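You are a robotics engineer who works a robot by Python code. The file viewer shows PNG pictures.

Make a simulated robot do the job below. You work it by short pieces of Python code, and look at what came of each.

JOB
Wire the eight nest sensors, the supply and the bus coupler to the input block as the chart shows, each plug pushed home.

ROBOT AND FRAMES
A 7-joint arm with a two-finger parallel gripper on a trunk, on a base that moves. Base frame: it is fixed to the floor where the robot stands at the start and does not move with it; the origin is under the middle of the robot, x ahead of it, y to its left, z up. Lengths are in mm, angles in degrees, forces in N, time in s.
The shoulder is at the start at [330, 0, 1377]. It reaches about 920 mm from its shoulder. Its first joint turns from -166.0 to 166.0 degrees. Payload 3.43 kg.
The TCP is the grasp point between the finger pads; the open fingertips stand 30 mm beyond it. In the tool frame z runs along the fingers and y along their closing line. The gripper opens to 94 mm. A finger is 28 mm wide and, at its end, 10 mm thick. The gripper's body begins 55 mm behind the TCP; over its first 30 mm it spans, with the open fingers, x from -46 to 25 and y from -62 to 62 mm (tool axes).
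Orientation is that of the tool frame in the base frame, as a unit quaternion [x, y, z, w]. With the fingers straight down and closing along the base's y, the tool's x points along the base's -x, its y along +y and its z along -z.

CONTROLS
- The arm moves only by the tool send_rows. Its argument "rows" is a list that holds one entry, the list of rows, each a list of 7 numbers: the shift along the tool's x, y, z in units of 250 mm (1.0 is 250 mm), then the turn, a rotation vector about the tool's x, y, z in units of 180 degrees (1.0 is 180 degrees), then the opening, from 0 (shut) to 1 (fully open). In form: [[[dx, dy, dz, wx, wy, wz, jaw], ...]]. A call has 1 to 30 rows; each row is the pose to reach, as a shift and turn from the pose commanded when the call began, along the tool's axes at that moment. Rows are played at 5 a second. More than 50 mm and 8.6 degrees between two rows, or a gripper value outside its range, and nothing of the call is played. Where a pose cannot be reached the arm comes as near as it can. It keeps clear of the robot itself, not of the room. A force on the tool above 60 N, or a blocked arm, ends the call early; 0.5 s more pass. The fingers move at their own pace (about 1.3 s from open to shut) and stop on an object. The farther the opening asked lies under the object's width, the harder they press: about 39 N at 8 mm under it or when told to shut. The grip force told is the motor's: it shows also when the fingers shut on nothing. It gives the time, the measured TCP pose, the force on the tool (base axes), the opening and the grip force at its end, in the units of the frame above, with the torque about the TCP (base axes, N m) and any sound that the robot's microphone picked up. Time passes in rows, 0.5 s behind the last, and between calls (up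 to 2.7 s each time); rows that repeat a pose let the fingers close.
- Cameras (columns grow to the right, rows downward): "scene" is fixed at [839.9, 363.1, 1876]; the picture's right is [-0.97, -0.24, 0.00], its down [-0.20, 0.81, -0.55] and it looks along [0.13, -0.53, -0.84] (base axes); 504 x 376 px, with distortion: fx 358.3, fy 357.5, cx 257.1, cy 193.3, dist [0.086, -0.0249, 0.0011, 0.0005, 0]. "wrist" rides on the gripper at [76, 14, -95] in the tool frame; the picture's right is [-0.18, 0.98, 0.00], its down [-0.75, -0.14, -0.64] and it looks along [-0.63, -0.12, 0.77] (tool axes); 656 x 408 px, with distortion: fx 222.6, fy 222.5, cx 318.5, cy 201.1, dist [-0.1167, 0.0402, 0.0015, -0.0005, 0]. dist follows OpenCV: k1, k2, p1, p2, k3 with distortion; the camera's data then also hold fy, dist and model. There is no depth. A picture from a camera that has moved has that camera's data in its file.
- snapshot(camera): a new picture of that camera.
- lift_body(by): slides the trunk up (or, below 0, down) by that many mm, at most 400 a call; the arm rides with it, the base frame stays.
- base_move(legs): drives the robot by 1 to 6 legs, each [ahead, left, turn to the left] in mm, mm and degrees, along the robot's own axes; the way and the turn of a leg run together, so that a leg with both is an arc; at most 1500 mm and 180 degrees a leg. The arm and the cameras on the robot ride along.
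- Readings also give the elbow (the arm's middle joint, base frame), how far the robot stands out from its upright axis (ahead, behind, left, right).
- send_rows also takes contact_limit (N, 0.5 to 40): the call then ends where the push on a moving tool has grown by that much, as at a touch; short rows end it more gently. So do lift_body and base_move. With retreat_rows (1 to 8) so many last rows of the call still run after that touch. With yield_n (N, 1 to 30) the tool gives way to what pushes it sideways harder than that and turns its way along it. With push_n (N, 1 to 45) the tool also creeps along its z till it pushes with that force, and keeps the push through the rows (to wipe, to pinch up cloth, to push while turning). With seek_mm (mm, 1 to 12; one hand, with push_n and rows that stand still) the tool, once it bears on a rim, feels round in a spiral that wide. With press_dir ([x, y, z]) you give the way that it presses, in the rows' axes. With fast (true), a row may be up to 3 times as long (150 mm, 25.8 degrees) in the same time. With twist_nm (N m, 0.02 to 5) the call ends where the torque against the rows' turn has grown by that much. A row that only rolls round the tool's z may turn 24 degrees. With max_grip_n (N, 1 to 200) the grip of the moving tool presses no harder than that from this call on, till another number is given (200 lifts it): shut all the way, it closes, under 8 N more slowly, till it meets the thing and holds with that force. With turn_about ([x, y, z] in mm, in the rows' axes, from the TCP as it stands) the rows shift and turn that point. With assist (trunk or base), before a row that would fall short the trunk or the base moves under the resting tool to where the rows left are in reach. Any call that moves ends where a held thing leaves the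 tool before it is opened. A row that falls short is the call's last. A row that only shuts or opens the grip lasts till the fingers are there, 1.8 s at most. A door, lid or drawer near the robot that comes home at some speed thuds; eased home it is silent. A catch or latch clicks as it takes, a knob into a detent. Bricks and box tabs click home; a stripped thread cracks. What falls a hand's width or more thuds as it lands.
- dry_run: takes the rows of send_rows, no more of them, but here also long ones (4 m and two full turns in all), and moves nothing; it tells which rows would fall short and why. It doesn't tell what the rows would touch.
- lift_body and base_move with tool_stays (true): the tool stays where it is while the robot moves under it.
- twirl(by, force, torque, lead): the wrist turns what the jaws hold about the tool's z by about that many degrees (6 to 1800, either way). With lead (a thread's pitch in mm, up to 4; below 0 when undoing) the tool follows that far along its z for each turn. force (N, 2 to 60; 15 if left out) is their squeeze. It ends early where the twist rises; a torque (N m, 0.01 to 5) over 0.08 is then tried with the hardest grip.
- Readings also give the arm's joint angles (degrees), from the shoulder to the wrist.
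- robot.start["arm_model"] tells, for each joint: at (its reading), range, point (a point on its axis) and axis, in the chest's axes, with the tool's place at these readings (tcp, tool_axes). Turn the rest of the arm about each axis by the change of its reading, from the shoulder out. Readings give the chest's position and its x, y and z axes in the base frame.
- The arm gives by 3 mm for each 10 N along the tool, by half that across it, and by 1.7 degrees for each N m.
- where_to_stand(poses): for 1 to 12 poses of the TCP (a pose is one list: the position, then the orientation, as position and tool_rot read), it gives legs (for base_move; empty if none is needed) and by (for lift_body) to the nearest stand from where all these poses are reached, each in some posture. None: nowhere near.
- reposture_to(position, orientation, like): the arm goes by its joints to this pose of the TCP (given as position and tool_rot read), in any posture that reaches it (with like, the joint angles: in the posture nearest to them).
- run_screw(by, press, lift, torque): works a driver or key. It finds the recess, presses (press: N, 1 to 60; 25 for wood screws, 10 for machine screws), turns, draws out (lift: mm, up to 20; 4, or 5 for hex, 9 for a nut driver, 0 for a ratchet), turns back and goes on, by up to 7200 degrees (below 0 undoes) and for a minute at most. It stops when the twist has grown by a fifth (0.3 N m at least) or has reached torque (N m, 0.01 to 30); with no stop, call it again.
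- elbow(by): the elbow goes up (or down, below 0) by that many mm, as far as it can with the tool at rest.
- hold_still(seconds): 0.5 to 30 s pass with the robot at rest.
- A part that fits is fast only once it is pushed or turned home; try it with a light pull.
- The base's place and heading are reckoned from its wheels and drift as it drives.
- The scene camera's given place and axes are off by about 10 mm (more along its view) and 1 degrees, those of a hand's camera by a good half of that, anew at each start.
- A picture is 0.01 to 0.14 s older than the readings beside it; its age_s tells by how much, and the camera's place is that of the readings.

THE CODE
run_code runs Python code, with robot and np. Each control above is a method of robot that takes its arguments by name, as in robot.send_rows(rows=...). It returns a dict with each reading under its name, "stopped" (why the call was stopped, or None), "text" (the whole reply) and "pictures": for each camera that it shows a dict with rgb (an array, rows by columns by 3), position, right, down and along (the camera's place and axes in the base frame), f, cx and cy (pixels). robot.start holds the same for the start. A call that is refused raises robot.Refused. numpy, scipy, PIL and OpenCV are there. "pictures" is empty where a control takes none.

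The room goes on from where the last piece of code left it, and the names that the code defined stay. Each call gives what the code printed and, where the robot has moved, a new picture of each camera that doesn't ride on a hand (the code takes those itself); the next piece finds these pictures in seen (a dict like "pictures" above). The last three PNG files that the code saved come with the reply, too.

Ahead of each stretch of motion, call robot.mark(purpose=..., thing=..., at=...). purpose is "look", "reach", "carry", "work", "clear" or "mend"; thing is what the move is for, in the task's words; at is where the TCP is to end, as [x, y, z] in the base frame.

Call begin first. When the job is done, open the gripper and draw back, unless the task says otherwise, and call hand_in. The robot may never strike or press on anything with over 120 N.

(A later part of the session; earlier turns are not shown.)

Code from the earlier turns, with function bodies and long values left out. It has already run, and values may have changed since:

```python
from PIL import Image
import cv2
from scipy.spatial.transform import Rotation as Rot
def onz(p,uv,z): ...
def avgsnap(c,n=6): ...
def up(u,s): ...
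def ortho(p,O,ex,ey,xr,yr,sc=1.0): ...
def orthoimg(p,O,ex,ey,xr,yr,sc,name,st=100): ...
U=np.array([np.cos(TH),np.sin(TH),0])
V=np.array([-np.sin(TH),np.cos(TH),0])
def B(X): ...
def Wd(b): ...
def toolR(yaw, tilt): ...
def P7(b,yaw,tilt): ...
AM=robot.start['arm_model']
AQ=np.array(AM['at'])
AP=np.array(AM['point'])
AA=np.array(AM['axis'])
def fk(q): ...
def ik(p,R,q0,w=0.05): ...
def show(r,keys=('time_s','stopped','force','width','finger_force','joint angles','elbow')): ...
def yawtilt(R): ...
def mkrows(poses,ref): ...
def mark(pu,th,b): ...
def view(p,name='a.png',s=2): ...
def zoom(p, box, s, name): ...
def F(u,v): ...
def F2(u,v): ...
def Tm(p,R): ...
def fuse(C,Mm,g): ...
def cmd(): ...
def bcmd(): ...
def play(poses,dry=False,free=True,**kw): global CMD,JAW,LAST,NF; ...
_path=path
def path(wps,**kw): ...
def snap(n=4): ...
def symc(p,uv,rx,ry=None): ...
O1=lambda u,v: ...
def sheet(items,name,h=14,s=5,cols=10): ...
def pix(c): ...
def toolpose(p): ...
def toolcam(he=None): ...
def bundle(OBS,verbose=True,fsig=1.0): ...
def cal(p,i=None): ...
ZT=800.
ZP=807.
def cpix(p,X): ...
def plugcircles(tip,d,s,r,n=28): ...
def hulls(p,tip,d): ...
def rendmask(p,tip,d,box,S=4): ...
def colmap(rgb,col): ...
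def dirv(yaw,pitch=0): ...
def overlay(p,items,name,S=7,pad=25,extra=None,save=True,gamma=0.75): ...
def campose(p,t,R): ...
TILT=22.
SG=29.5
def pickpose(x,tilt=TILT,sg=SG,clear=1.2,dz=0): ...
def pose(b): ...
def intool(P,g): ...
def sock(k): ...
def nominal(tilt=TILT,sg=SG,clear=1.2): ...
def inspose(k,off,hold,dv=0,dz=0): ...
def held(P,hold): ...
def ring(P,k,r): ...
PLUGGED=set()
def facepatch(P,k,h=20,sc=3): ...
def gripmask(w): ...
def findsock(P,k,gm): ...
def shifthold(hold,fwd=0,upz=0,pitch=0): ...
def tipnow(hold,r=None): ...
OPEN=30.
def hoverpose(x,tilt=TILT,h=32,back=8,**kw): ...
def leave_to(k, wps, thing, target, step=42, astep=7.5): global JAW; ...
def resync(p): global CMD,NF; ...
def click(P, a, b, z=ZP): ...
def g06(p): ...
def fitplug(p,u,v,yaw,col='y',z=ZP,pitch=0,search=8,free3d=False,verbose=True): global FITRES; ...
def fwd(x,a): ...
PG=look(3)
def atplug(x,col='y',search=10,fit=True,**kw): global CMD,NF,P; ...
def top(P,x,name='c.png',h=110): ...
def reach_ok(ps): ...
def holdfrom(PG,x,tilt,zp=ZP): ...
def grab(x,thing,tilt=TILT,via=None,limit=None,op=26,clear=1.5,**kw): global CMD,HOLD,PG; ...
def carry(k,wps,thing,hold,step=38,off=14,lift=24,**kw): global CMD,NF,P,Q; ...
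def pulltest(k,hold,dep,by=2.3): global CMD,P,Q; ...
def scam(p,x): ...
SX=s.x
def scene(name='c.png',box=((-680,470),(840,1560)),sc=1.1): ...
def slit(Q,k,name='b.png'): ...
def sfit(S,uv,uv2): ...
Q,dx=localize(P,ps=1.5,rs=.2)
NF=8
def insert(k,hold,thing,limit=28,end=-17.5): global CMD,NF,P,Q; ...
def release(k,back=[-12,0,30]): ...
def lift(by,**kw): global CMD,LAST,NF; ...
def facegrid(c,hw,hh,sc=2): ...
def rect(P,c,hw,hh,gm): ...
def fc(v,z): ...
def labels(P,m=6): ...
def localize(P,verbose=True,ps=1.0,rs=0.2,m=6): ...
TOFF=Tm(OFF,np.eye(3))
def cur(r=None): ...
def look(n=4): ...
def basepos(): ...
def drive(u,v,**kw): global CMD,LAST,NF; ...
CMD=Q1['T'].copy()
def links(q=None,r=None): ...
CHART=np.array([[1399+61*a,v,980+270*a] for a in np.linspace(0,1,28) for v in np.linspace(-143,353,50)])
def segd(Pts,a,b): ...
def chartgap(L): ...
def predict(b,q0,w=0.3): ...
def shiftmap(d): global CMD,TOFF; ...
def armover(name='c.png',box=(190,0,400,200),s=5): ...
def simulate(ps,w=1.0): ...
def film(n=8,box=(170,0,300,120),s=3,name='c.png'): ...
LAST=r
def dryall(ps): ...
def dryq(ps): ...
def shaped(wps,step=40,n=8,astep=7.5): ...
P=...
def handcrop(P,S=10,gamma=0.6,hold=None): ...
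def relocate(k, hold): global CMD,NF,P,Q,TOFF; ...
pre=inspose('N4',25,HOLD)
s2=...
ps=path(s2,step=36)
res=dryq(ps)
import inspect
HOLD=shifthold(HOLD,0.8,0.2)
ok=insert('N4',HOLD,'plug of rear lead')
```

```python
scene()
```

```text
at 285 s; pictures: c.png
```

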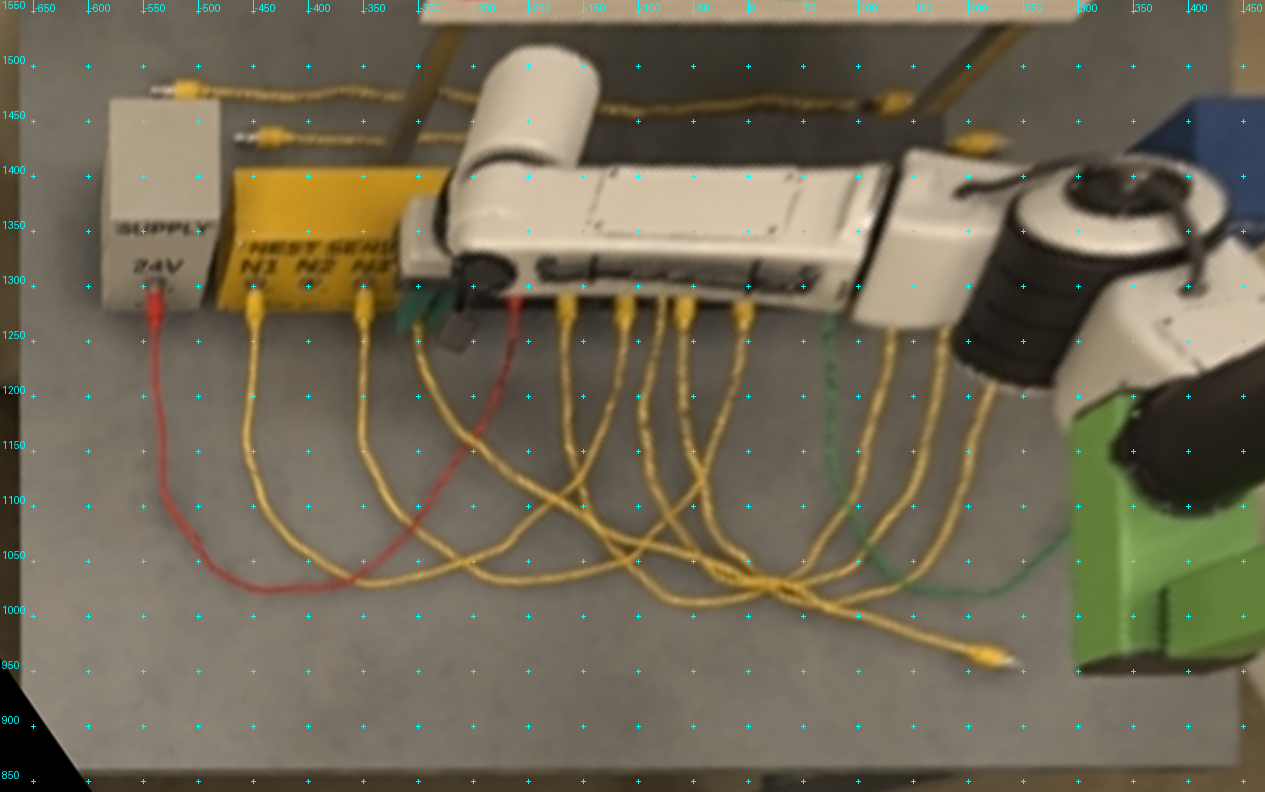

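```python
print(SG,TILT,ZP,ZT)
S=scam(avgsnap('scene',6),SX);orthoimg(S,[0,0,ZP],-V,U,(120,300),(900,1040),6,'c.png',20)
```

```text
29.5 22.0 807.0 800.0
at 285 s; pictures: c.png
```

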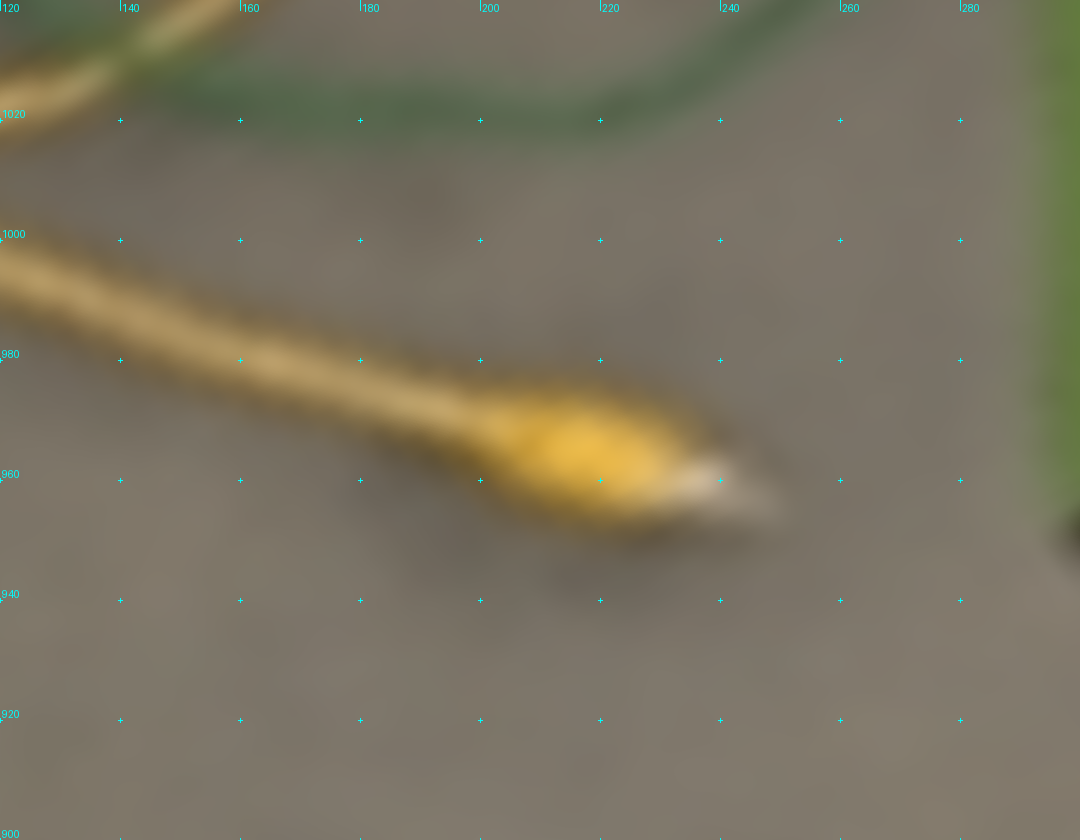

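```python
x=np.array([965,-218,-106.]);h=hoverpose(x,22,h=40);print(h)
c=bcmd();c[5]=OPEN
wps=[np.array([1215,305,945,-3,6,OPEN]),np.array([1130,170,990,-30,15,OPEN]),np.array([1020,-60,975,-80,22,28]),np.r_[h+[4,25,35,4,0],26],np.r_[h,26]]
ps=path([c+[-12,0,30,0,0,0]]+wps,step=42,start=c);print(len(ps),dryq(ps))
r=robot.dry_run(rows=[mkrows(ps[:30],cmd())]);print(r['text'])
```

```text
[ 969.2 -203.4  874.3 -106.    22. ]
19 OK
every row is in reach
at 285 s; pictures: scene
```

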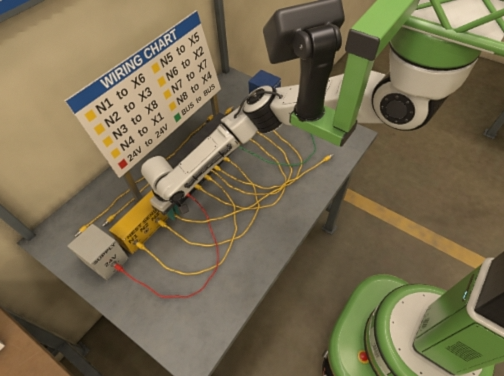

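```python
r=leave_to('N4',wps,'free plug of the N4 lead',pickpose(x,22))
x=atplug(x,'y',search=12)
```

```text
meas-cmd [ 1.7 -0.4  0.1] [0.16, -0.15, 0.13]
bench [1260.2  311.6  868.2] {'time_s': 286.1, 'stopped': None, 'force': [0.2, -0.5, -0.6], 'width': 30.3, 'finger_force': 0.1, 'joint angles': [4.2, 59.9, -103.9, 67.1, 63.5, -66.5, 73.1], 'elbow': [1011.2, -337.6, 1214.1]}
   ['mean force: [0.6, 0.13, -0.03]', "joints allow a turn about the tool's z of: [110.0, -250.0]"]
 meas-cmd [-1.4  1.6 -4.2] [0.17, 0.18, -0.13]
bench [ 972.7 -201.5  869.4] {'time_s': 290.5, 'stopped': None, 'force': [-0.2, -1.7, 0.5], 'width': 26.3, 'finger_force': 0.1, 'joint angles': [107.4, 54.2, -138.3, 116.7, 20.7, -91.3, 143.1], 'elbow': [551.6, -478.4, 1168.9]}
   ["joints allow a turn about the tool's z of: [70.0, -330.0]"]
plug [ 964.6 -217.  -107.9] res 0.0281
at 291 s; pictures: scene, a.png, b.png
```

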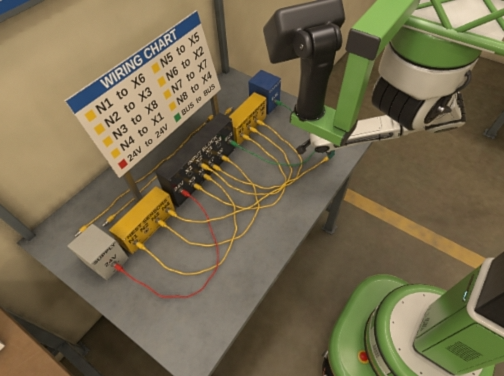

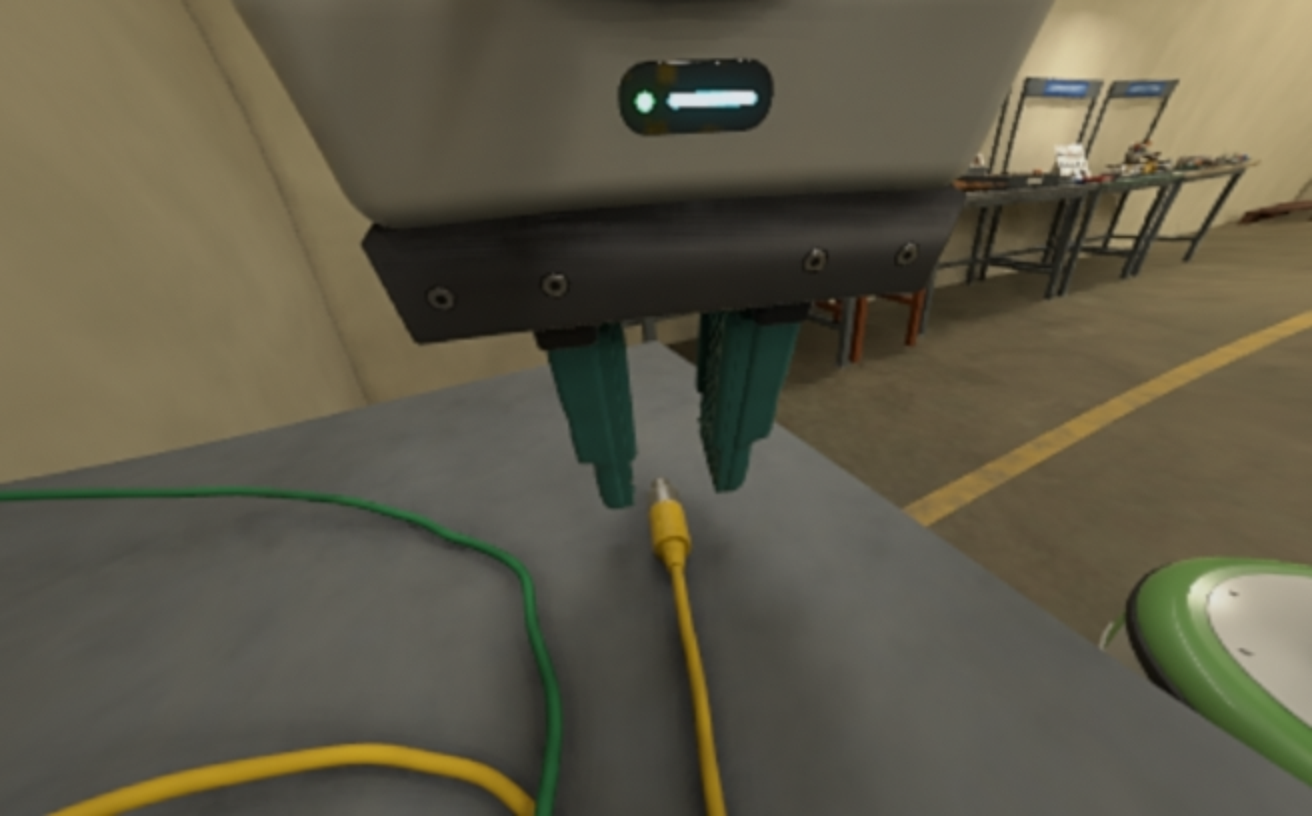

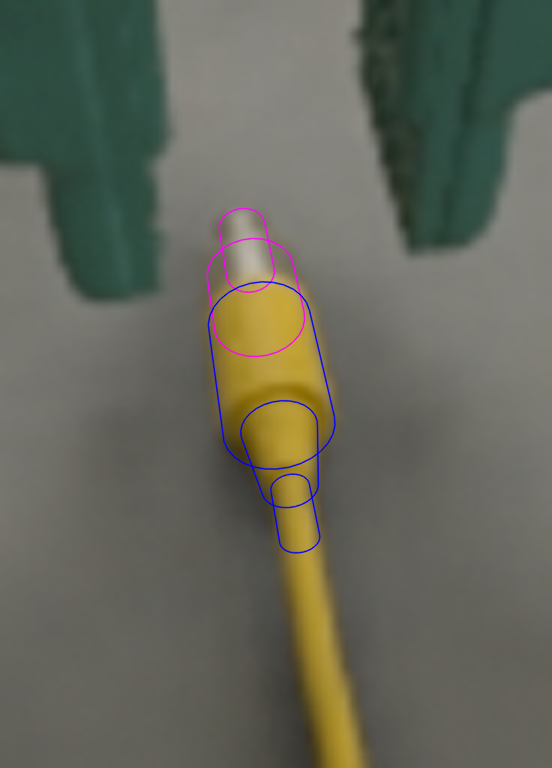

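```python
print(bcmd(),B(cur()[0]))
ok=grab(x,'free plug of the N4 lead',tilt=22,limit=10);print(ok)
Image.fromarray(handcrop(PG,hold=HOLD)).save('b.png')
print(HOLD, inspose('X1',14,HOLD))
```

```text
[ 967.7 -202.3  870.8 -106.1   21.9   26. ] [ 967.8 -201.8  870. ]
 meas-cmd [2.  0.1 1.7] [-0.08, -0.28, 0.21]
bench [ 973.6 -209.8  835.6] {'time_s': 293.2, 'stopped': None, 'force': [0.4, 0.1, 0.1], 'width': 12.9, 'finger_force': 38.4, 'joint angles': [109.6, 49.2, -138.0, 109.3, 17.2, -87.9, 140.0], 'elbow': [557.6, -453.0, 1143.3]}
   ["joints allow a turn about the tool's z of: [70.0, -330.0]"]
hold vs nominal: fwd 0.6 up -1.2 tilt 22.0
True
(array([-27.6,   0. ,  41.9]), array([-0.9,  0. ,  0.4])) [1227.6  182.4  933.5    0.2   22. ]
at 293 s; pictures: scene, b.png
```

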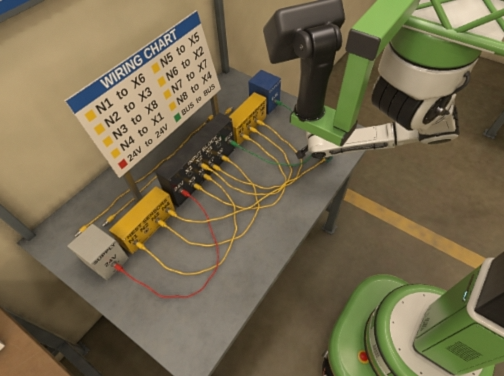

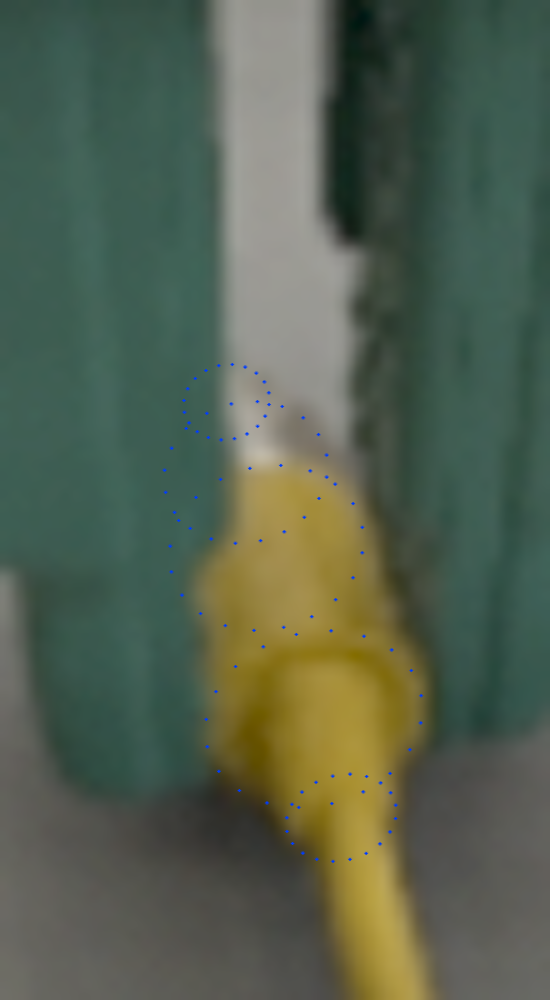

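```python
wps=[np.array([1000,-205,900,-95,22,0]),np.array([1070,-160,960,-62,22,0]),np.array([1140,-25,985,-28,22,0]),np.array([1172,120,975,-7,22,0]),np.array([1188,176,945,0,22,0])]
ok=carry('X1',wps,'free plug of the N4 lead',HOLD)
```

```text
meas-cmd [ 1.8 -1.5  3.1] [0.1, -0.24, -0.16]
bench [1235.3  180.4  936. ] {'time_s': 297.7, 'stopped': None, 'force': [1.0, 0.6, -1.0], 'width': 12.9, 'finger_force': 38.6, 'joint angles': [37.7, 59.3, -117.1, 105.4, 29.0, -73.5, 87.0], 'elbow': [899.4, -486.8, 1203.9]}
   ["joints allow a turn about the tool's z of: [130.0, -290.0]"]
 located by ['N2', 'N3', 'N4', 'I24', 'X3', 'X4', 'X7', 'X8', 'IBUS', 'tL2', 'tL3'] ['N2', 'X3', 'X4'] fix [-0.51, 1.04, -0.34, -0.01, -0.0, 0.05] rms px 0.08
tip-socket [-12.6  -0.4   3.6] force [ 0.7  0.9 -1. ]
at 298 s; pictures: scene, a.png, b.png
```

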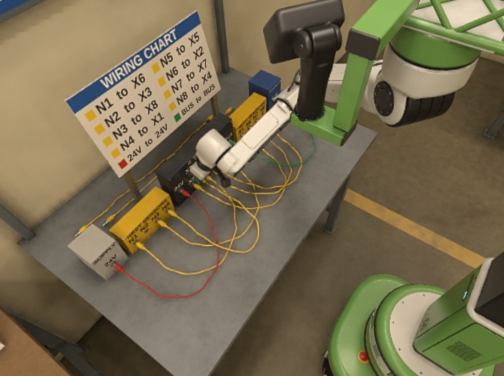

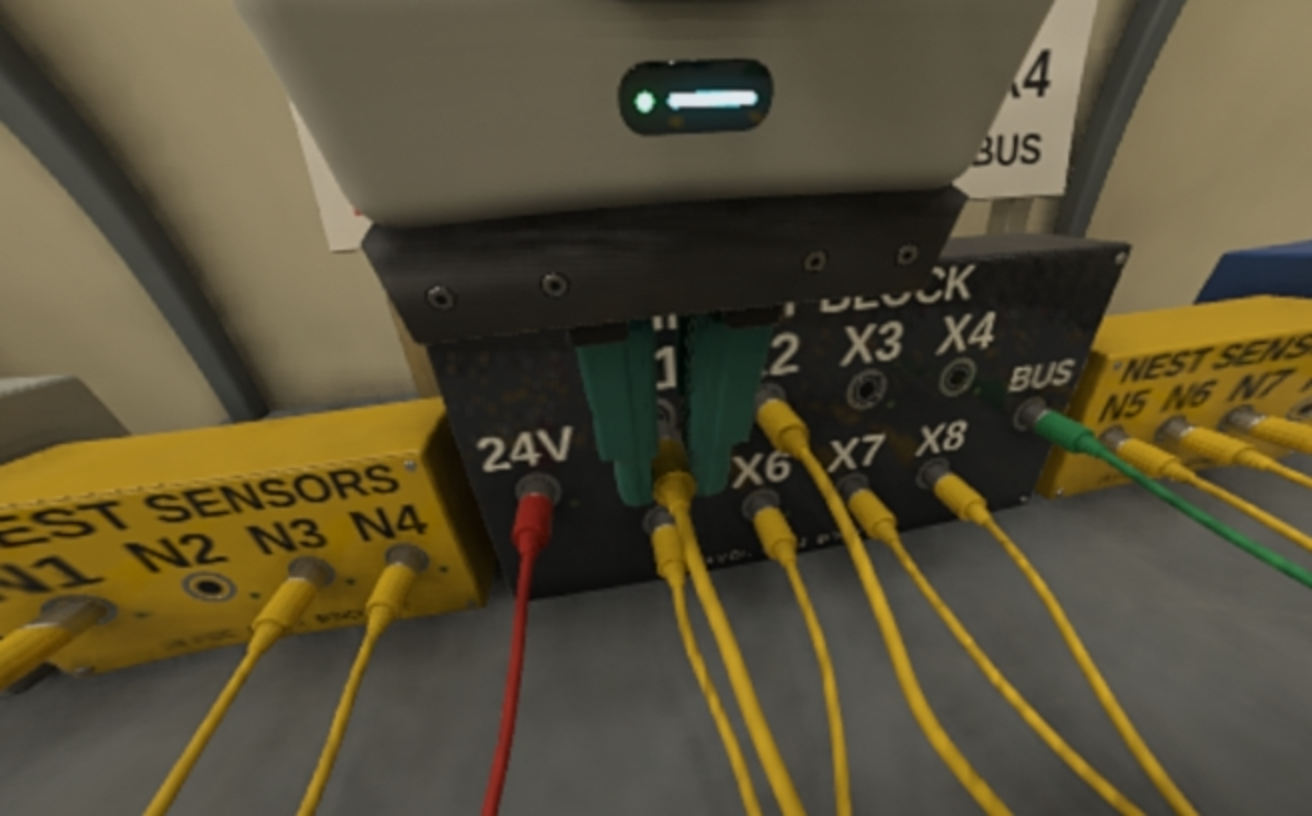

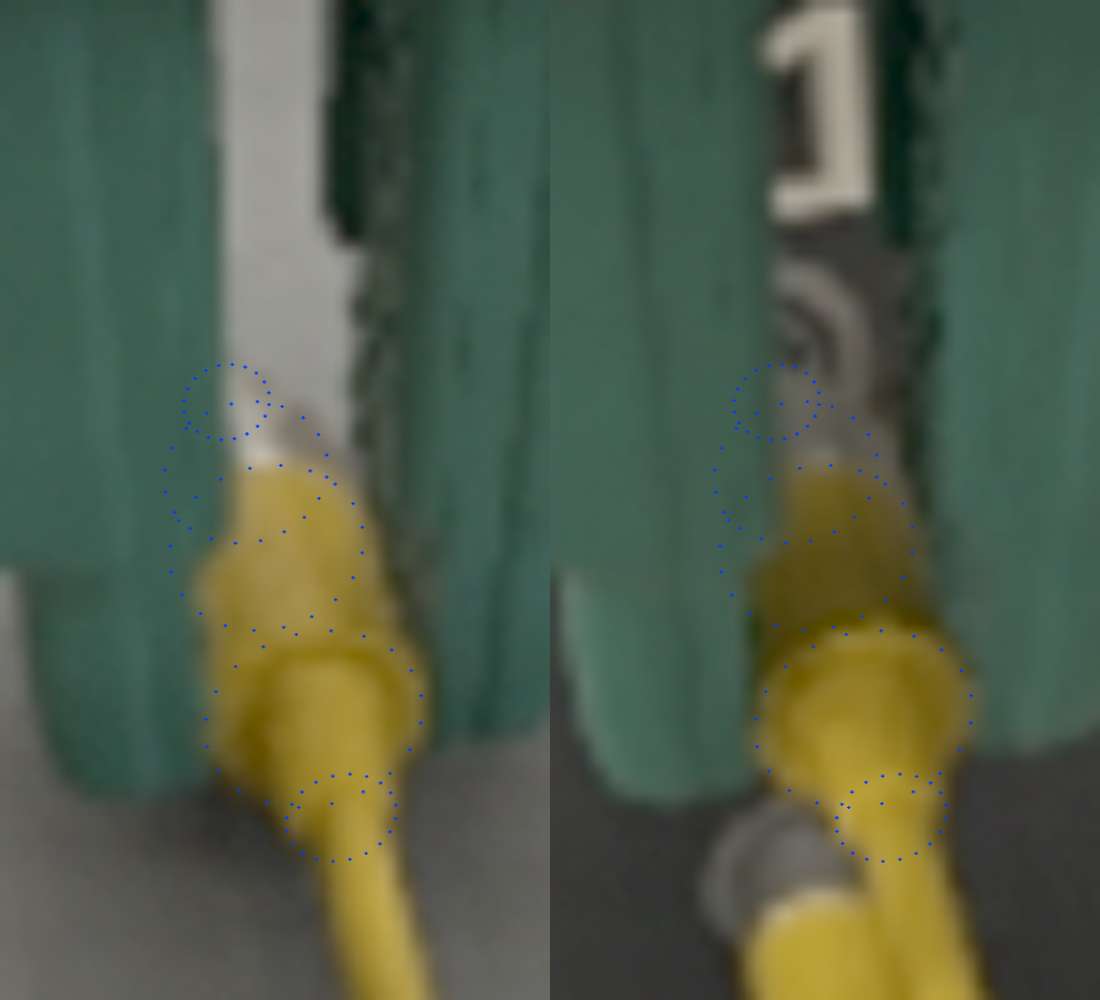

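```python
ok=insert('X1',HOLD,'free plug of the N4 lead')
print(ok,bcmd())
```

```text
meas-cmd [ 1.2 -1.6 -0.8] [-0.17, 0.07, 0.27]
bench [1243.8  180.4  932.1] {'time_s': 298.4, 'stopped': None, 'force': [-0.7, 0.1, 0.5], 'width': 12.9, 'finger_force': 39.1, 'joint angles': [36.9, 59.5, -116.5, 103.6, 30.1, -72.5, 85.6], 'elbow': [904.9, -484.0, 1204.0]}
   ["joints allow a turn about the tool's z of: [130.0, -290.0]"]
 located by ['N2', 'N3', 'N4', 'I24', 'X3', 'X4', 'X7', 'X8', 'IBUS', 'tL2', 'tL3'] ['N2', 'X3', 'X4'] fix [-0.81, -0.12, 0.59, -0.04, 0.0, 0.06] rms px 0.09
near [-5.5 -0.8 -0.4]
 meas-cmd [-3.8  0.3  0.6] [-0.08, 0.8, -0.26]
bench [1261.3  182.3  933.5] {'time_s': 300.2, 'stopped': None, 'force': [-14.4, 0.2, 6.4], 'width': 12.9, 'finger_force': 38.6, 'joint angles': [35.0, 59.7, -114.1, 100.0, 32.8, -71.3, 83.7], 'elbow': [912.5, -476.1, 1207.0]}
   ["joints allow a turn about the tool's z of: [130.0, -290.0]", 'heard: snap']
pushed: snap True force [-13.5  -5.1   6.4] tip [12.1  0.4 -0.5] 14
 meas-cmd [ 3.4 -0.1  0.5] [0.08, -0.13, -0.16]
bench [1260.8  182.1  933. ] {'time_s': 300.7, 'stopped': None, 'force': [3.6, -1.3, 3.9], 'width': 12.9, 'finger_force': 39.4, 'joint angles': [35.6, 59.3, -114.5, 100.5, 31.3, -71.3, 84.1], 'elbow': [911.4, -478.1, 1202.8]}
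   ["joints allow a turn about the tool's z of: [130.0, -290.0]"]
pulled: force [3.8 0.1 3.9] tip [12.1  0.3 -0.4]
True [1251.4  182.8  933.2    0.2   22.     0. ]
at 301 s; pictures: scene
```

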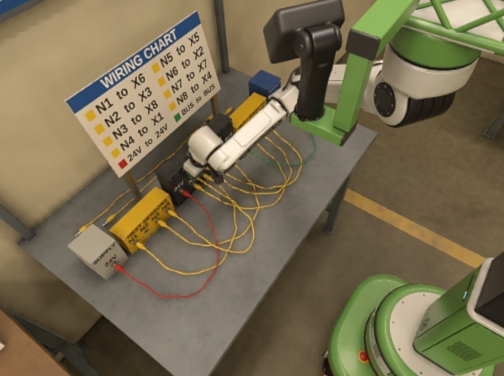

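```python
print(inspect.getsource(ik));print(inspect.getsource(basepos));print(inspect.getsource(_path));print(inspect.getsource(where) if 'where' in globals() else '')
print(basepos(),B(LAST['chest position']),links())
print([ (np.round(a,0).tolist(),np.round(b,2).tolist()) for a,b in zip(AP,AA)],AQ,AM['tcp'])
print([j['range'] for j in AM['joints']] if 'joints' in AM else AM.keys())
print(CHART.shape,CHART.min(0),CHART.max(0))
print(LAST['text'])
S=scene(box=((-900,300),(840,1640)),sc=1.0)
```

```text
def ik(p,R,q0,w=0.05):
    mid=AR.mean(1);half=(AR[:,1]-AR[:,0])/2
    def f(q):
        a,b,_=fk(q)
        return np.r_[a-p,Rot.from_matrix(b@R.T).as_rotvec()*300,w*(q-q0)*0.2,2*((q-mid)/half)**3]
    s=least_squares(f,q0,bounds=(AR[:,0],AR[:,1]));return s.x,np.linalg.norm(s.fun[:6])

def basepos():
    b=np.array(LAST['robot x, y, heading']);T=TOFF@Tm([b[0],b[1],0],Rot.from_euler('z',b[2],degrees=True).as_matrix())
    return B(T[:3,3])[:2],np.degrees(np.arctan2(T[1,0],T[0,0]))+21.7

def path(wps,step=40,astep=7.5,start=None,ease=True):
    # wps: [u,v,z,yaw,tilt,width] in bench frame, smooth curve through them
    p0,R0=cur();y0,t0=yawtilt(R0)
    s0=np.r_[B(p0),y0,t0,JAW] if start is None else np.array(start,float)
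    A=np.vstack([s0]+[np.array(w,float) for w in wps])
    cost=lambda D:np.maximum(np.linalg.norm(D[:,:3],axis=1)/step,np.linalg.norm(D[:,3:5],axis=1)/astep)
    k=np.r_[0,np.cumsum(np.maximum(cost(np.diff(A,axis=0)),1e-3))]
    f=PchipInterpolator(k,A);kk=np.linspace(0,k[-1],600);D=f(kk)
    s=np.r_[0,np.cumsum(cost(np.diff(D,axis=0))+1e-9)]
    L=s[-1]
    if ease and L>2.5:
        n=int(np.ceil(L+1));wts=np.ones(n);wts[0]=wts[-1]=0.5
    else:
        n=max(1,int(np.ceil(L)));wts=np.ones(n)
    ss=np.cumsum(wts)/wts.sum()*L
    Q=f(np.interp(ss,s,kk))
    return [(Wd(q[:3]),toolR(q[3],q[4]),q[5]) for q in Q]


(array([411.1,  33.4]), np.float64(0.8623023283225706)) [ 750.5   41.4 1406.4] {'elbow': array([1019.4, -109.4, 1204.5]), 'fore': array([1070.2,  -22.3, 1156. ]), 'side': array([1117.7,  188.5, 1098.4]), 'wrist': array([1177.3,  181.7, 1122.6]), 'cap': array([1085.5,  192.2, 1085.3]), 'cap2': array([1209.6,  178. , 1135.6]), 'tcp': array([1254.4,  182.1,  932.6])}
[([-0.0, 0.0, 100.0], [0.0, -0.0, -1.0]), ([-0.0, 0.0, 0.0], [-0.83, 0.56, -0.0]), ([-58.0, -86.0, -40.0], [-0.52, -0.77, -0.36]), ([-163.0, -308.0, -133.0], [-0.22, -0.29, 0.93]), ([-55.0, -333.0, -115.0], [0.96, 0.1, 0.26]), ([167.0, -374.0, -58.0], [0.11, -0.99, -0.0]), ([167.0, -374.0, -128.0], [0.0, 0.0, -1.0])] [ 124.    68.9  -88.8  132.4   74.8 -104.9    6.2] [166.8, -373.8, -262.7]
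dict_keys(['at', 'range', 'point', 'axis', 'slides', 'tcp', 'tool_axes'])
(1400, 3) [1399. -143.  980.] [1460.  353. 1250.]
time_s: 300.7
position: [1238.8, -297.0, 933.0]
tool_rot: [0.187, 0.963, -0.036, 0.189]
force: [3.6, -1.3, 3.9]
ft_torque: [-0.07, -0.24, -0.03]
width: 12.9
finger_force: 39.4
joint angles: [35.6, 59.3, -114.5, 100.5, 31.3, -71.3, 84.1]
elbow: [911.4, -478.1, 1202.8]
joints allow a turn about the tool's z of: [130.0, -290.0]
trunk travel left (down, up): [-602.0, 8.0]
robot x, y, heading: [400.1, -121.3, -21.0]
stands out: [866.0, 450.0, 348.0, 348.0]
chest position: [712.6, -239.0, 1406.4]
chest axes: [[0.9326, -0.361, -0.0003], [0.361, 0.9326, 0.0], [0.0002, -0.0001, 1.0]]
at 301 s; pictures: c.png
```

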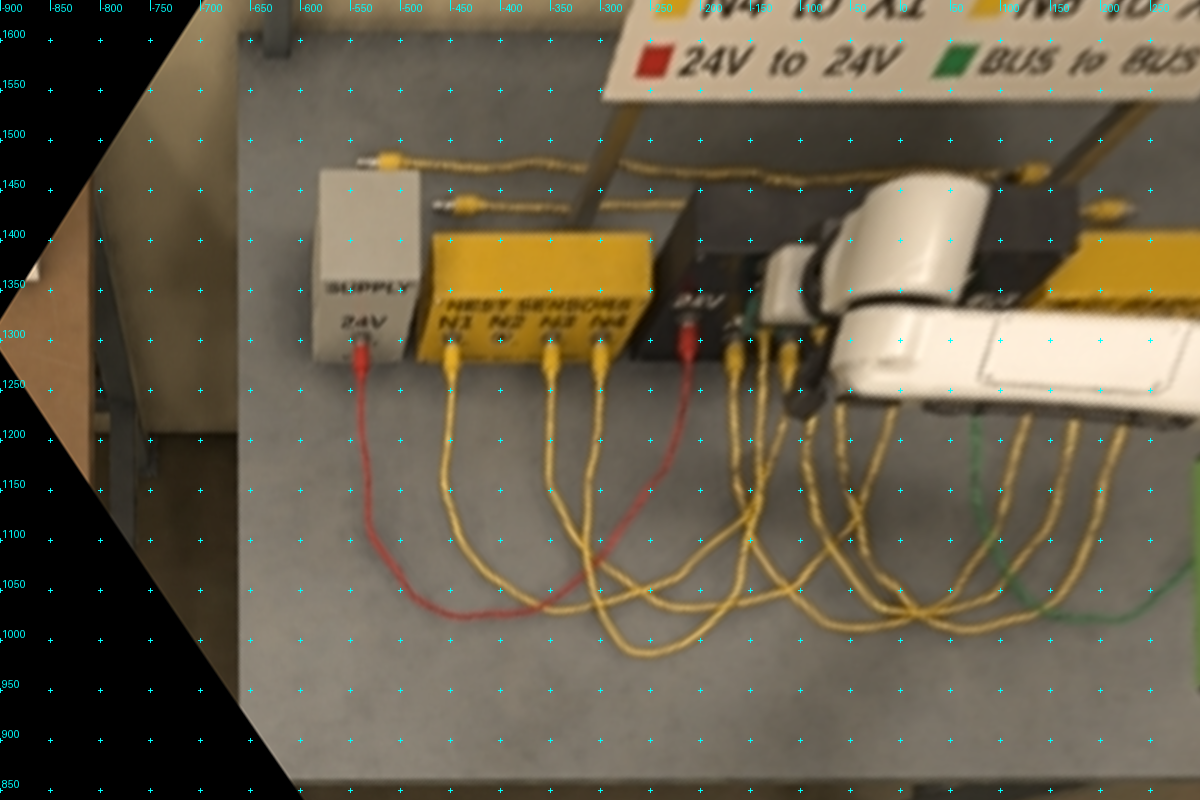

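```python
def fake(base,zc,r=None):
    r=dict(r or LAST);p,h=basepos();d=np.r_[np.array(base)-p,0.];c=np.array(r['chest position'],float)
    c=c+TOFF[:3,:3].T@Wd(d);c[2]=zc;r['chest position']=c.tolist();return r
def pred2(b,q0,r,w=.3):
    A=np.array(r['chest axes']).T;c=np.array(r['chest position']);Ti=np.linalg.inv(TOFF)
    p=A.T@(Ti[:3,:3]@Wd(b[:3])+Ti[:3,3]-c);R=A.T@Ti[:3,:3]@toolR(b[3],b[4]);return ik(p,R,np.array(q0,float),w)
def follow(wps,r,q,start,show_=True):
    ps=path(wps,start=start,step=40);out=[]
    for p,R,w in ps:
        b=np.r_[B(p),yawtilt(R)];q,e=pred2(b,q,r);L=links(q,r);out.append((b,q,e,chartgap(L),L))
    if show_:
        b,q,e,g,L=out[-1];print(' end',b.round(),q.round(),'err',round(max(o[2] for o in out),1),'min gap',min(o[3] for o in out),'elbow',L['elbow'].round(),'side',L['side'].round())
    return out
def dryshift(ps,base,zc):
    p,h=basepos();d=Wd(np.r_[np.array(base)-p,zc-LAST['chest position'][2]])
    return dryq([(a-d,R,w) for a,R,w in ps])
q0=np.array(LAST['joint angles']);c=bcmd()
o=follow([np.array([1200,150,1000,5,22,30]),np.array([1160,50,1040,25,18,30])],LAST,q0,c);q1=o[-1][1]
x2=np.array([1480,510,90.]);x1=np.array([1438,434,90.])
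for base in ((590,590),(590,680),(540,640)):
  for zc in (1406,1300):
    r=fake(base,zc);d=np.r_[np.array(base)-basepos()[0],zc-1406.4]
    st=np.r_[np.array([1160,50,1040])+[d[0],d[1],0],25,18,30]
    q,e=pred2(st,q1,r)
    print(base,zc,st)
    for x,t,sg in ((x2,12,36),(x1,-8,38)):
        pk=pickpose(x,t,sg=sg)
        wps=[np.r_[pk+[-15,40,170,-10,0],26],np.r_[pk+[0,10,50,0,0],26],np.r_[pk,26]]
        follow(wps,r,q,st)
        print('   ',dryshift(path(wps,start=st),base,zc))
```

```text
end [1160.   50. 1040.   25.   18.] [  66.   74. -118.  133.   44.  -70.   53.] err 0.0 min gap 157.1 elbow [ 923. -264. 1285.] side [1042.   38. 1219.]
(590, 590) 1406 [1338.9  606.6 1040.    25.    18.    30. ]
 end [1480.  501.  833.   90.   12.] [  42.   58. -102.   58.   79.  -60.  -70.] err 0.0 min gap 61.0 elbow [1181.  423. 1201.] side [1458.  518. 1047.]
    OK
 end [1438.  434.  829.   90.   -8.] [  50.   60. -115.   71.   58.  -64.  -51.] err 0.0 min gap 46.8 elbow [1153.  382. 1207.] side [1398.  512. 1025.]
    OK
(590, 590) 1300 [1338.9  606.6 1040.    25.    18.    30. ]
 end [1480.  501.  833.   90.   12.] [  51.   67. -102.   79.   79.  -68.  -59.] err 0.0 min gap 67.3 elbow [1169.  363. 1147.] side [1446.  513. 1045.]
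    OK
 end [1438.  434.  829.   90.   -8.] [  56.   71. -115.   89.   64.  -72.  -45.] err 0.0 min gap 50.3 elbow [1150.  332. 1168.] side [1392.  508. 1026.]
    OK
(590, 680) 1406 [1338.9  696.6 1040.    25.    18.    30. ]
 end [1480.  501.  833.   90.   12.] [ 41.  58. -96.  42.  85. -62. -88.] err 0.1 min gap 52.0 elbow [1188.  515. 1208.] side [1478.  522. 1047.]
    OK
 end [1438.  434.  829.   90.   -8.] [  53.   60. -112.   61.   62.  -61.  -66.] err 0.0 min gap 39.3 elbow [1142.  461. 1207.] side [1411.  521. 1024.]
    OK
(590, 680) 1300 [1338.9  696.6 1040.    25.    18.    30. ]
 end [1480.  501.  833.   90.   12.] [  54.   67. -100.   70.   83.  -70.  -72.] err 0.0 min gap 59.7 elbow [1157.  438. 1151.] side [1460.  519. 1047.]
    OK
 end [1438.  434.  829.   90.   -8.] [  61.   71. -112.   81.   65.  -71.  -59.] err 0.0 min gap 42.9 elbow [1126.  405. 1165.] side [1404.  517. 1024.]
    OK
(540, 640) 1406 [1288.9  656.6 1040.    25.    18.    30. ]
 end [1480.  501.  833.   90.   12.] [ 25.  59. -90.  23.  90. -61. -94.] err 16.2 min gap 43.4 elbow [1180.  552. 1217.] side [1468.  528. 1054.]
    [1351. -102.  853.   90.   12.](row 12: the arm is stretched; short by 18.0 mm and 0.0 degrees; the l
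 end [1438.  434.  829.   90.   -8.] [  39.   59. -106.   45.   68.  -60.  -70.] err 0.0 min gap 37.5 elbow [1143.  484. 1207.] side [1416.  522. 1023.]
    OK
(540, 640) 1300 [1288.9  656.6 1040.    25.    18.    30. ]
 end [1480.  501.  833.   90.   12.] [ 41.  67. -95.  55.  85. -70. -75.] err 0.0 min gap 58.1 elbow [1156.  455. 1152.] side [1464.  520. 1047.]
    OK
 end [1438.  434.  829.   90.   -8.] [  50.   70. -109.   71.   68.  -71.  -59.] err 0.0 min gap 42.6 elbow [1125.  408. 1163.] side [1405.  517. 1024.]
    OK
at 301 s; pictures: scene
```

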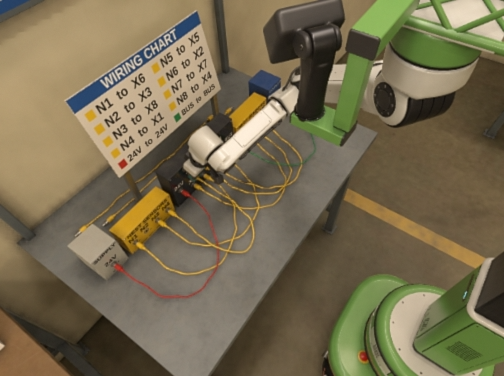

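```python
hand0=np.array([1165,160,1035,30,18,28.])
q1=follow([np.array([1215,180,985,3,22,30]),hand0],LAST,q0,c)[-1][1]
for base in ((590,380),(590,430),(590,480),(590,530)):
    zc=1406
    r=fake(base,zc);d=np.r_[np.array(base)-basepos()[0],0]
    st=hand0+np.r_[d,0,0,0]
    q,e=pred2(st,q1,r)
    print(base,zc,st)
    for x,t,sg in ((x2,18,34),(x1,-5,38)):
        pk=pickpose(x,t,sg=sg)
        wps=[np.r_[pk+[-15,30,170,-10,0],26],np.r_[pk+[0,10,50,0,0],26],np.r_[pk,26]]
        o=follow(wps,r,q,st);L=o[-1][4];print('    forearm gap',round(segd(CHART,L['fore'],L['side'])-42),'elbow seg',round(segd(CHART,L['elbow'],L['fore'])-55),dryshift(path(wps,start=st),base,zc))
        w2=[np.r_[pk+[5,25,60,0,0],0],np.array([1500,560,1020,60,t,0]),np.array([1505,560,1200,25,t+30,0]),np.array([1505,520,1380,20,t+62,0]),np.array([1505,480,1478,20,t+72,0])]
        follow(w2,r,o[-1][1],np.r_[pk,0]);print('   ',dryshift(path(wps+w2,start=st),base,zc))
```

```text
end [1165.  160. 1035.   30.   18.] [  49.   70. -115.  129.   43.  -75.   59.] err 0.0 min gap 156.8 elbow [ 997. -193. 1263.] side [1048.  130. 1213.]
(590, 380) 1406 [1343.9  506.6 1035.    30.    18.    28. ]
 end [1480.  500.  834.   90.   18.] [  26.   55. -100.   62.   76.  -55.  -51.] err 0.0 min gap 36.6 elbow [1211.  293. 1189.] side [1439.  485. 1045.]
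    forearm gap 37 elbow seg 78 OK
 end [1505.  480. 1478.   20.   90.] [ 43.  63. -67. 127.  10. -62.  51.] err 0.0 min gap 40.2 elbow [1197.  186. 1251.] side [1299.  448. 1427.]
    OK
 end [1438.  432.  830.   90.   -5.] [  31.   59. -115.   75.   60.  -66.  -30.] err 0.0 min gap 48.9 elbow [1208.  259. 1203.] side [1382.  482. 1031.]
    forearm gap 56 elbow seg 95 OK
 end [1505.  480. 1478.   20.   67.] [ 47.  85. -69. 125.  42. -72.  59.] err 0.0 min gap 53.2 elbow [1205.  144. 1390.] side [1296.  440. 1507.]
    OK
(590, 430) 1406 [1343.9  556.6 1035.    30.    18.    28. ]
 end [1480.  500.  834.   90.   18.] [  31.   55. -100.   63.   77.  -56.  -56.] err 0.0 min gap 44.2 elbow [1201.  315. 1190.] side [1444.  488. 1046.]
    forearm gap 44 elbow seg 85 OK
 end [1505.  480. 1478.   20.   90.] [ 49.  62. -65. 128.  16. -58.  47.] err 0.0 min gap 48.1 elbow [1170.  208. 1245.] side [1297.  451. 1431.]
    OK
 end [1438.  432.  830.   90.   -5.] [  37.   59. -116.   76.   59.  -65.  -34.] err 0.0 min gap 46.3 elbow [1194.  279. 1204.] side [1385.  486. 1031.]
    forearm gap 64 elbow seg 106 OK
 end [1505.  480. 1478.   20.   67.] [ 53.  84. -67. 126.  46. -69.  53.] err 0.0 min gap 50.5 elbow [1177.  164. 1381.] side [1295.  445. 1510.]
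    OK
(590, 480) 1406 [1343.9  606.6 1035.    30.    18.    28. ]
 end [1480.  500.  834.   90.   18.] [  36.   56. -100.   63.   79.  -57.  -62.] err 0.0 min gap 50.9 elbow [1192.  342. 1192.] side [1449.  491. 1047.]
    forearm gap 53 elbow seg 92 OK
 end [1505.  480. 1478.   20.   90.] [ 56.  61. -64. 128.  23. -54.  42.] err 0.0 min gap 57.3 elbow [1142.  234. 1241.] side [1296.  455. 1435.]
    OK
 end [1438.  432.  830.   90.   -5.] [  43.   60. -116.   76.   59.  -65.  -40.] err 0.0 min gap 43.0 elbow [1178.  304. 1205.] side [1388.  491. 1030.]
    forearm gap 72 elbow seg 117 OK
 end [1505.  480. 1478.   20.   67.] [ 59.  82. -65. 126.  51. -66.  47.] err 0.0 min gap 47.2 elbow [1148.  191. 1371.] side [1295.  451. 1515.]
    OK
(590, 530) 1406 [1343.9  656.6 1035.    30.    18.    28. ]
 end [1480.  500.  834.   90.   18.] [  39.   56. -100.   60.   81.  -59.  -69.] err 0.0 min gap 47.2 elbow [1184.  376. 1194.] side [1456.  494. 1048.]
    forearm gap 63 elbow seg 102 OK
 end [1505.  480. 1478.   20.   90.] [ 61.  61. -62. 127.  31. -51.  36.] err 0.0 min gap 54.9 elbow [1116.  265. 1240.] side [1294.  459. 1440.]
    OK
 end [1438.  432.  830.   90.   -5.] [  47.   60. -115.   74.   60.  -64.  -46.] err 0.0 min gap 39.3 elbow [1164.  335. 1206.] side [1393.  496. 1030.]
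    forearm gap 81 elbow seg 127 OK
 end [1505.  480. 1478.   20.   67.] [ 64.  81. -63. 124.  56. -64.  40.] err 0.0 min gap 43.6 elbow [1120.  223. 1364.] side [1296.  457. 1520.]
    OK
at 301 s; pictures: scene
```

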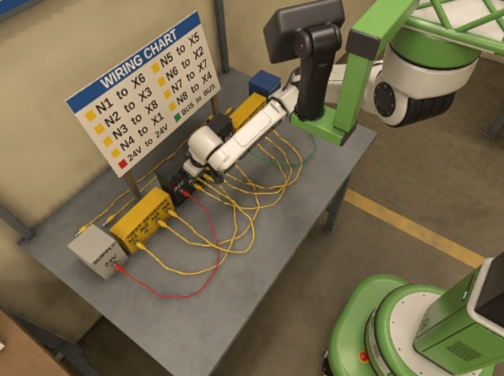

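```python
pk=pickpose(x2,18,sg=34)
r=leave_to('X1',[np.array([1205,178,1000,8,21,30]),hand0],'rear lead for N8 to X4',pk)
r=drive(590,470)
P=look();view(P);print(bcmd());armover()
```

```text
meas-cmd [ 3.6 -1.5 -1.7] [0.08, -0.13, -0.16]
bench [1261.   180.6  930.8] {'time_s': 301.8, 'stopped': None, 'force': [0.7, 0.5, -0.3], 'width': 30.2, 'finger_force': 0.0, 'joint angles': [35.5, 59.2, -114.4, 100.3, 31.3, -71.2, 83.9], 'elbow': [911.4, -478.1, 1202.8]}
   ['mean force: [-0.05, 0.07, -0.16]', "joints allow a turn about the tool's z of: [130.0, -290.0]"]
 meas-cmd [-1.  -1.  -2.6] [0.08, 0.29, -0.24]
bench [1169.8  158.7 1031.8] {'time_s': 303.7, 'stopped': None, 'force': [-0.8, 0.1, 0.8], 'width': 27.8, 'finger_force': 0.1, 'joint angles': [48.0, 73.2, -117.6, 129.0, 43.1, -71.6, 62.8], 'elbow': [866.6, -555.4, 1281.6]}
   ["joints allow a turn about the tool's z of: [160.0, -270.0]"]
bench [1359.5  616.3 1034.8] {'time_s': 306.6, 'stopped': None, 'force': [0.2, 0.1, -0.3], 'width': 27.8, 'finger_force': 0.0, 'joint angles': [48.0, 73.3, -117.4, 129.0, 43.3, -71.6, 62.8], 'elbow': [1213.7, -201.3, 1284.1]}
base (array([601.7, 491.5]), np.float64(1.1623023283225713)) chest [ 938.4  496.5 1405.8]
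[1352.3  617.2 1035.4   30.    17.9   28. ]
{'elbow': array([1194.7,  262.6, 1283.5]), 'fore': array([1229.5,  362.7, 1247.7]), 'side': array([1234.7,  583.4, 1211.5]), 'wrist': array([1296.9,  584.8, 1229.4]), 'cap': array([1201.1,  582.6, 1201.9]), 'cap2': array([1330.5,  585.6, 1239. ]), 'tcp': array([1352. ,  617.2, 1034.6])} gap 182.5
at 307 s; pictures: scene, a.png, c.png
```

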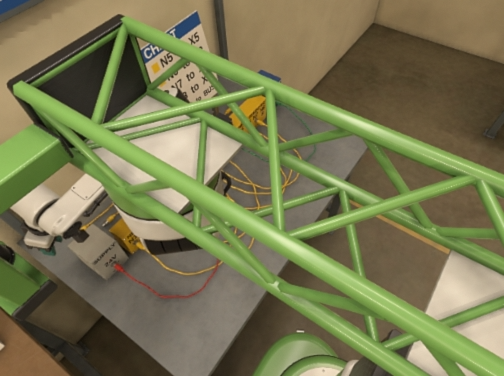

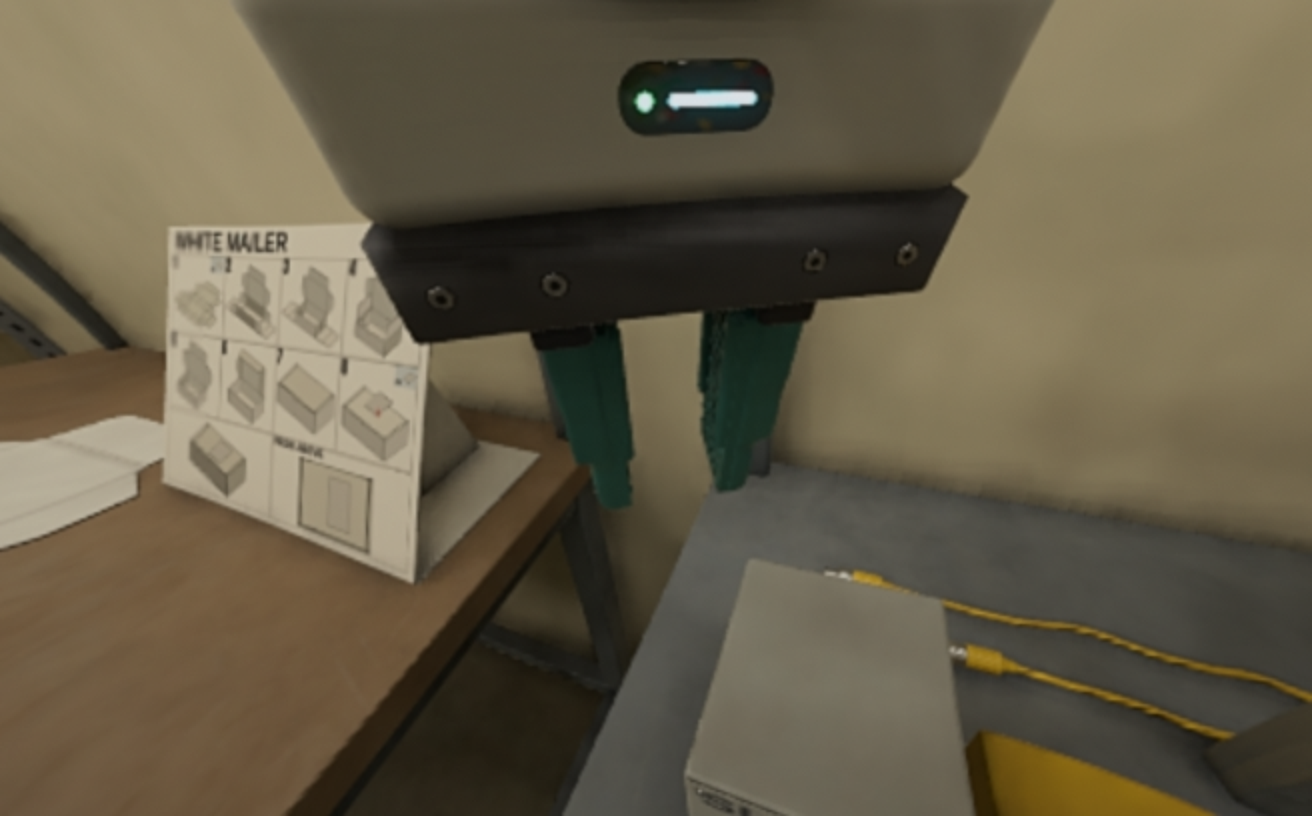

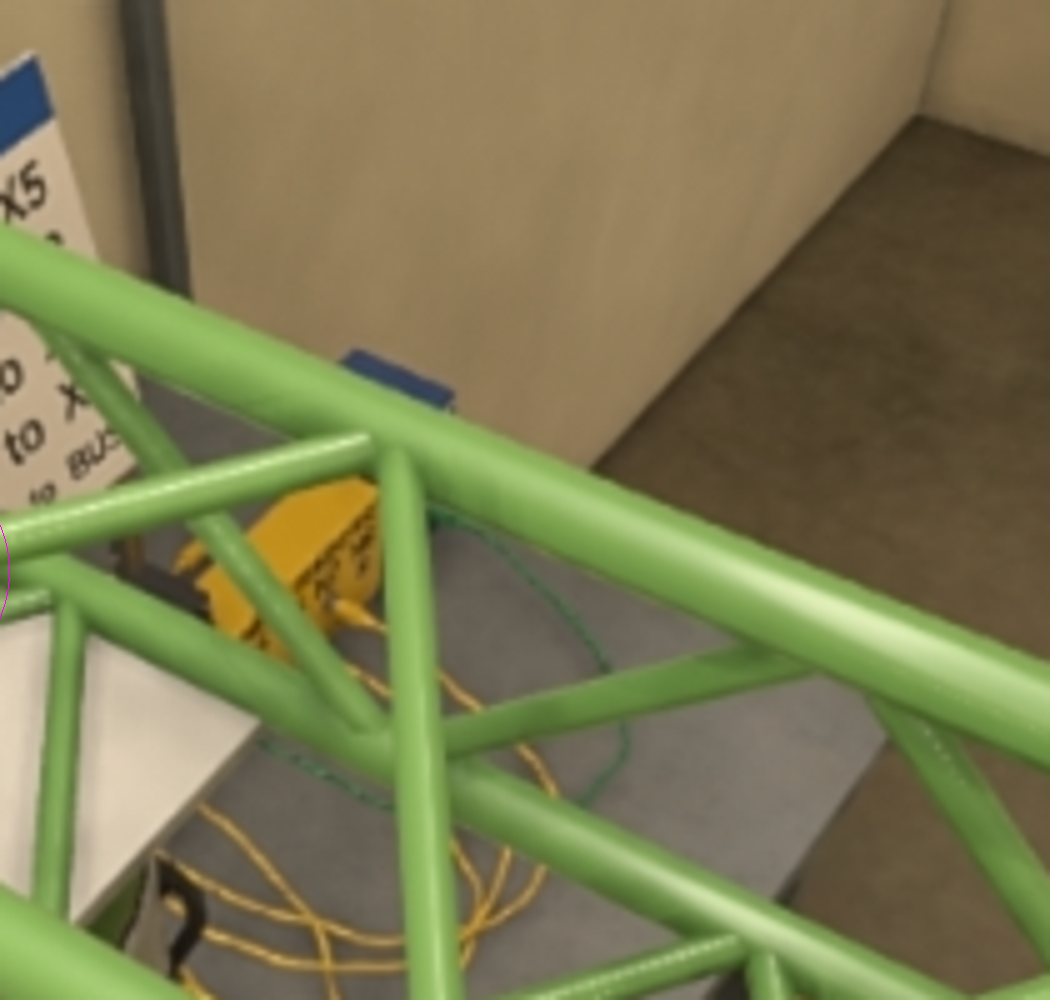

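```python
xx,g=fitplug(P,1438,434,90,'y',search=20)
overlay(P,[g],'b.png',pad=45,S=6)
for nm,(a,b,z) in dict(sup_back_left=(752,560,930),sup_back_right=(941,600,930),sup_front_left=(687,772,930),ybox=(985,733,907),post=(1207,752,800),R2=(868,578,807),bench_corner=(707,492,800),upright=(768,475,800)).items():
    print(nm,B(onz(P,(a/2-.25,b/2-.25),z)))
```

```text
plug [1447.3  442.8   87.1] res 0.0259
sup_back_left [1961.4 1073.   930. ]
sup_back_right [2652.2 2504.7  930. ]
sup_front_left [269.1 121.8 930. ]
ybox [ 291.4 -718.6  907. ]
post [  224.4 -1733.8   800. ]
R2 [2770.2 2236.6  807. ]
bench_corner [1962.3  997.   800. ]
upright [1862.5 1071.3  800. ]
at 307 s; pictures: b.png
```

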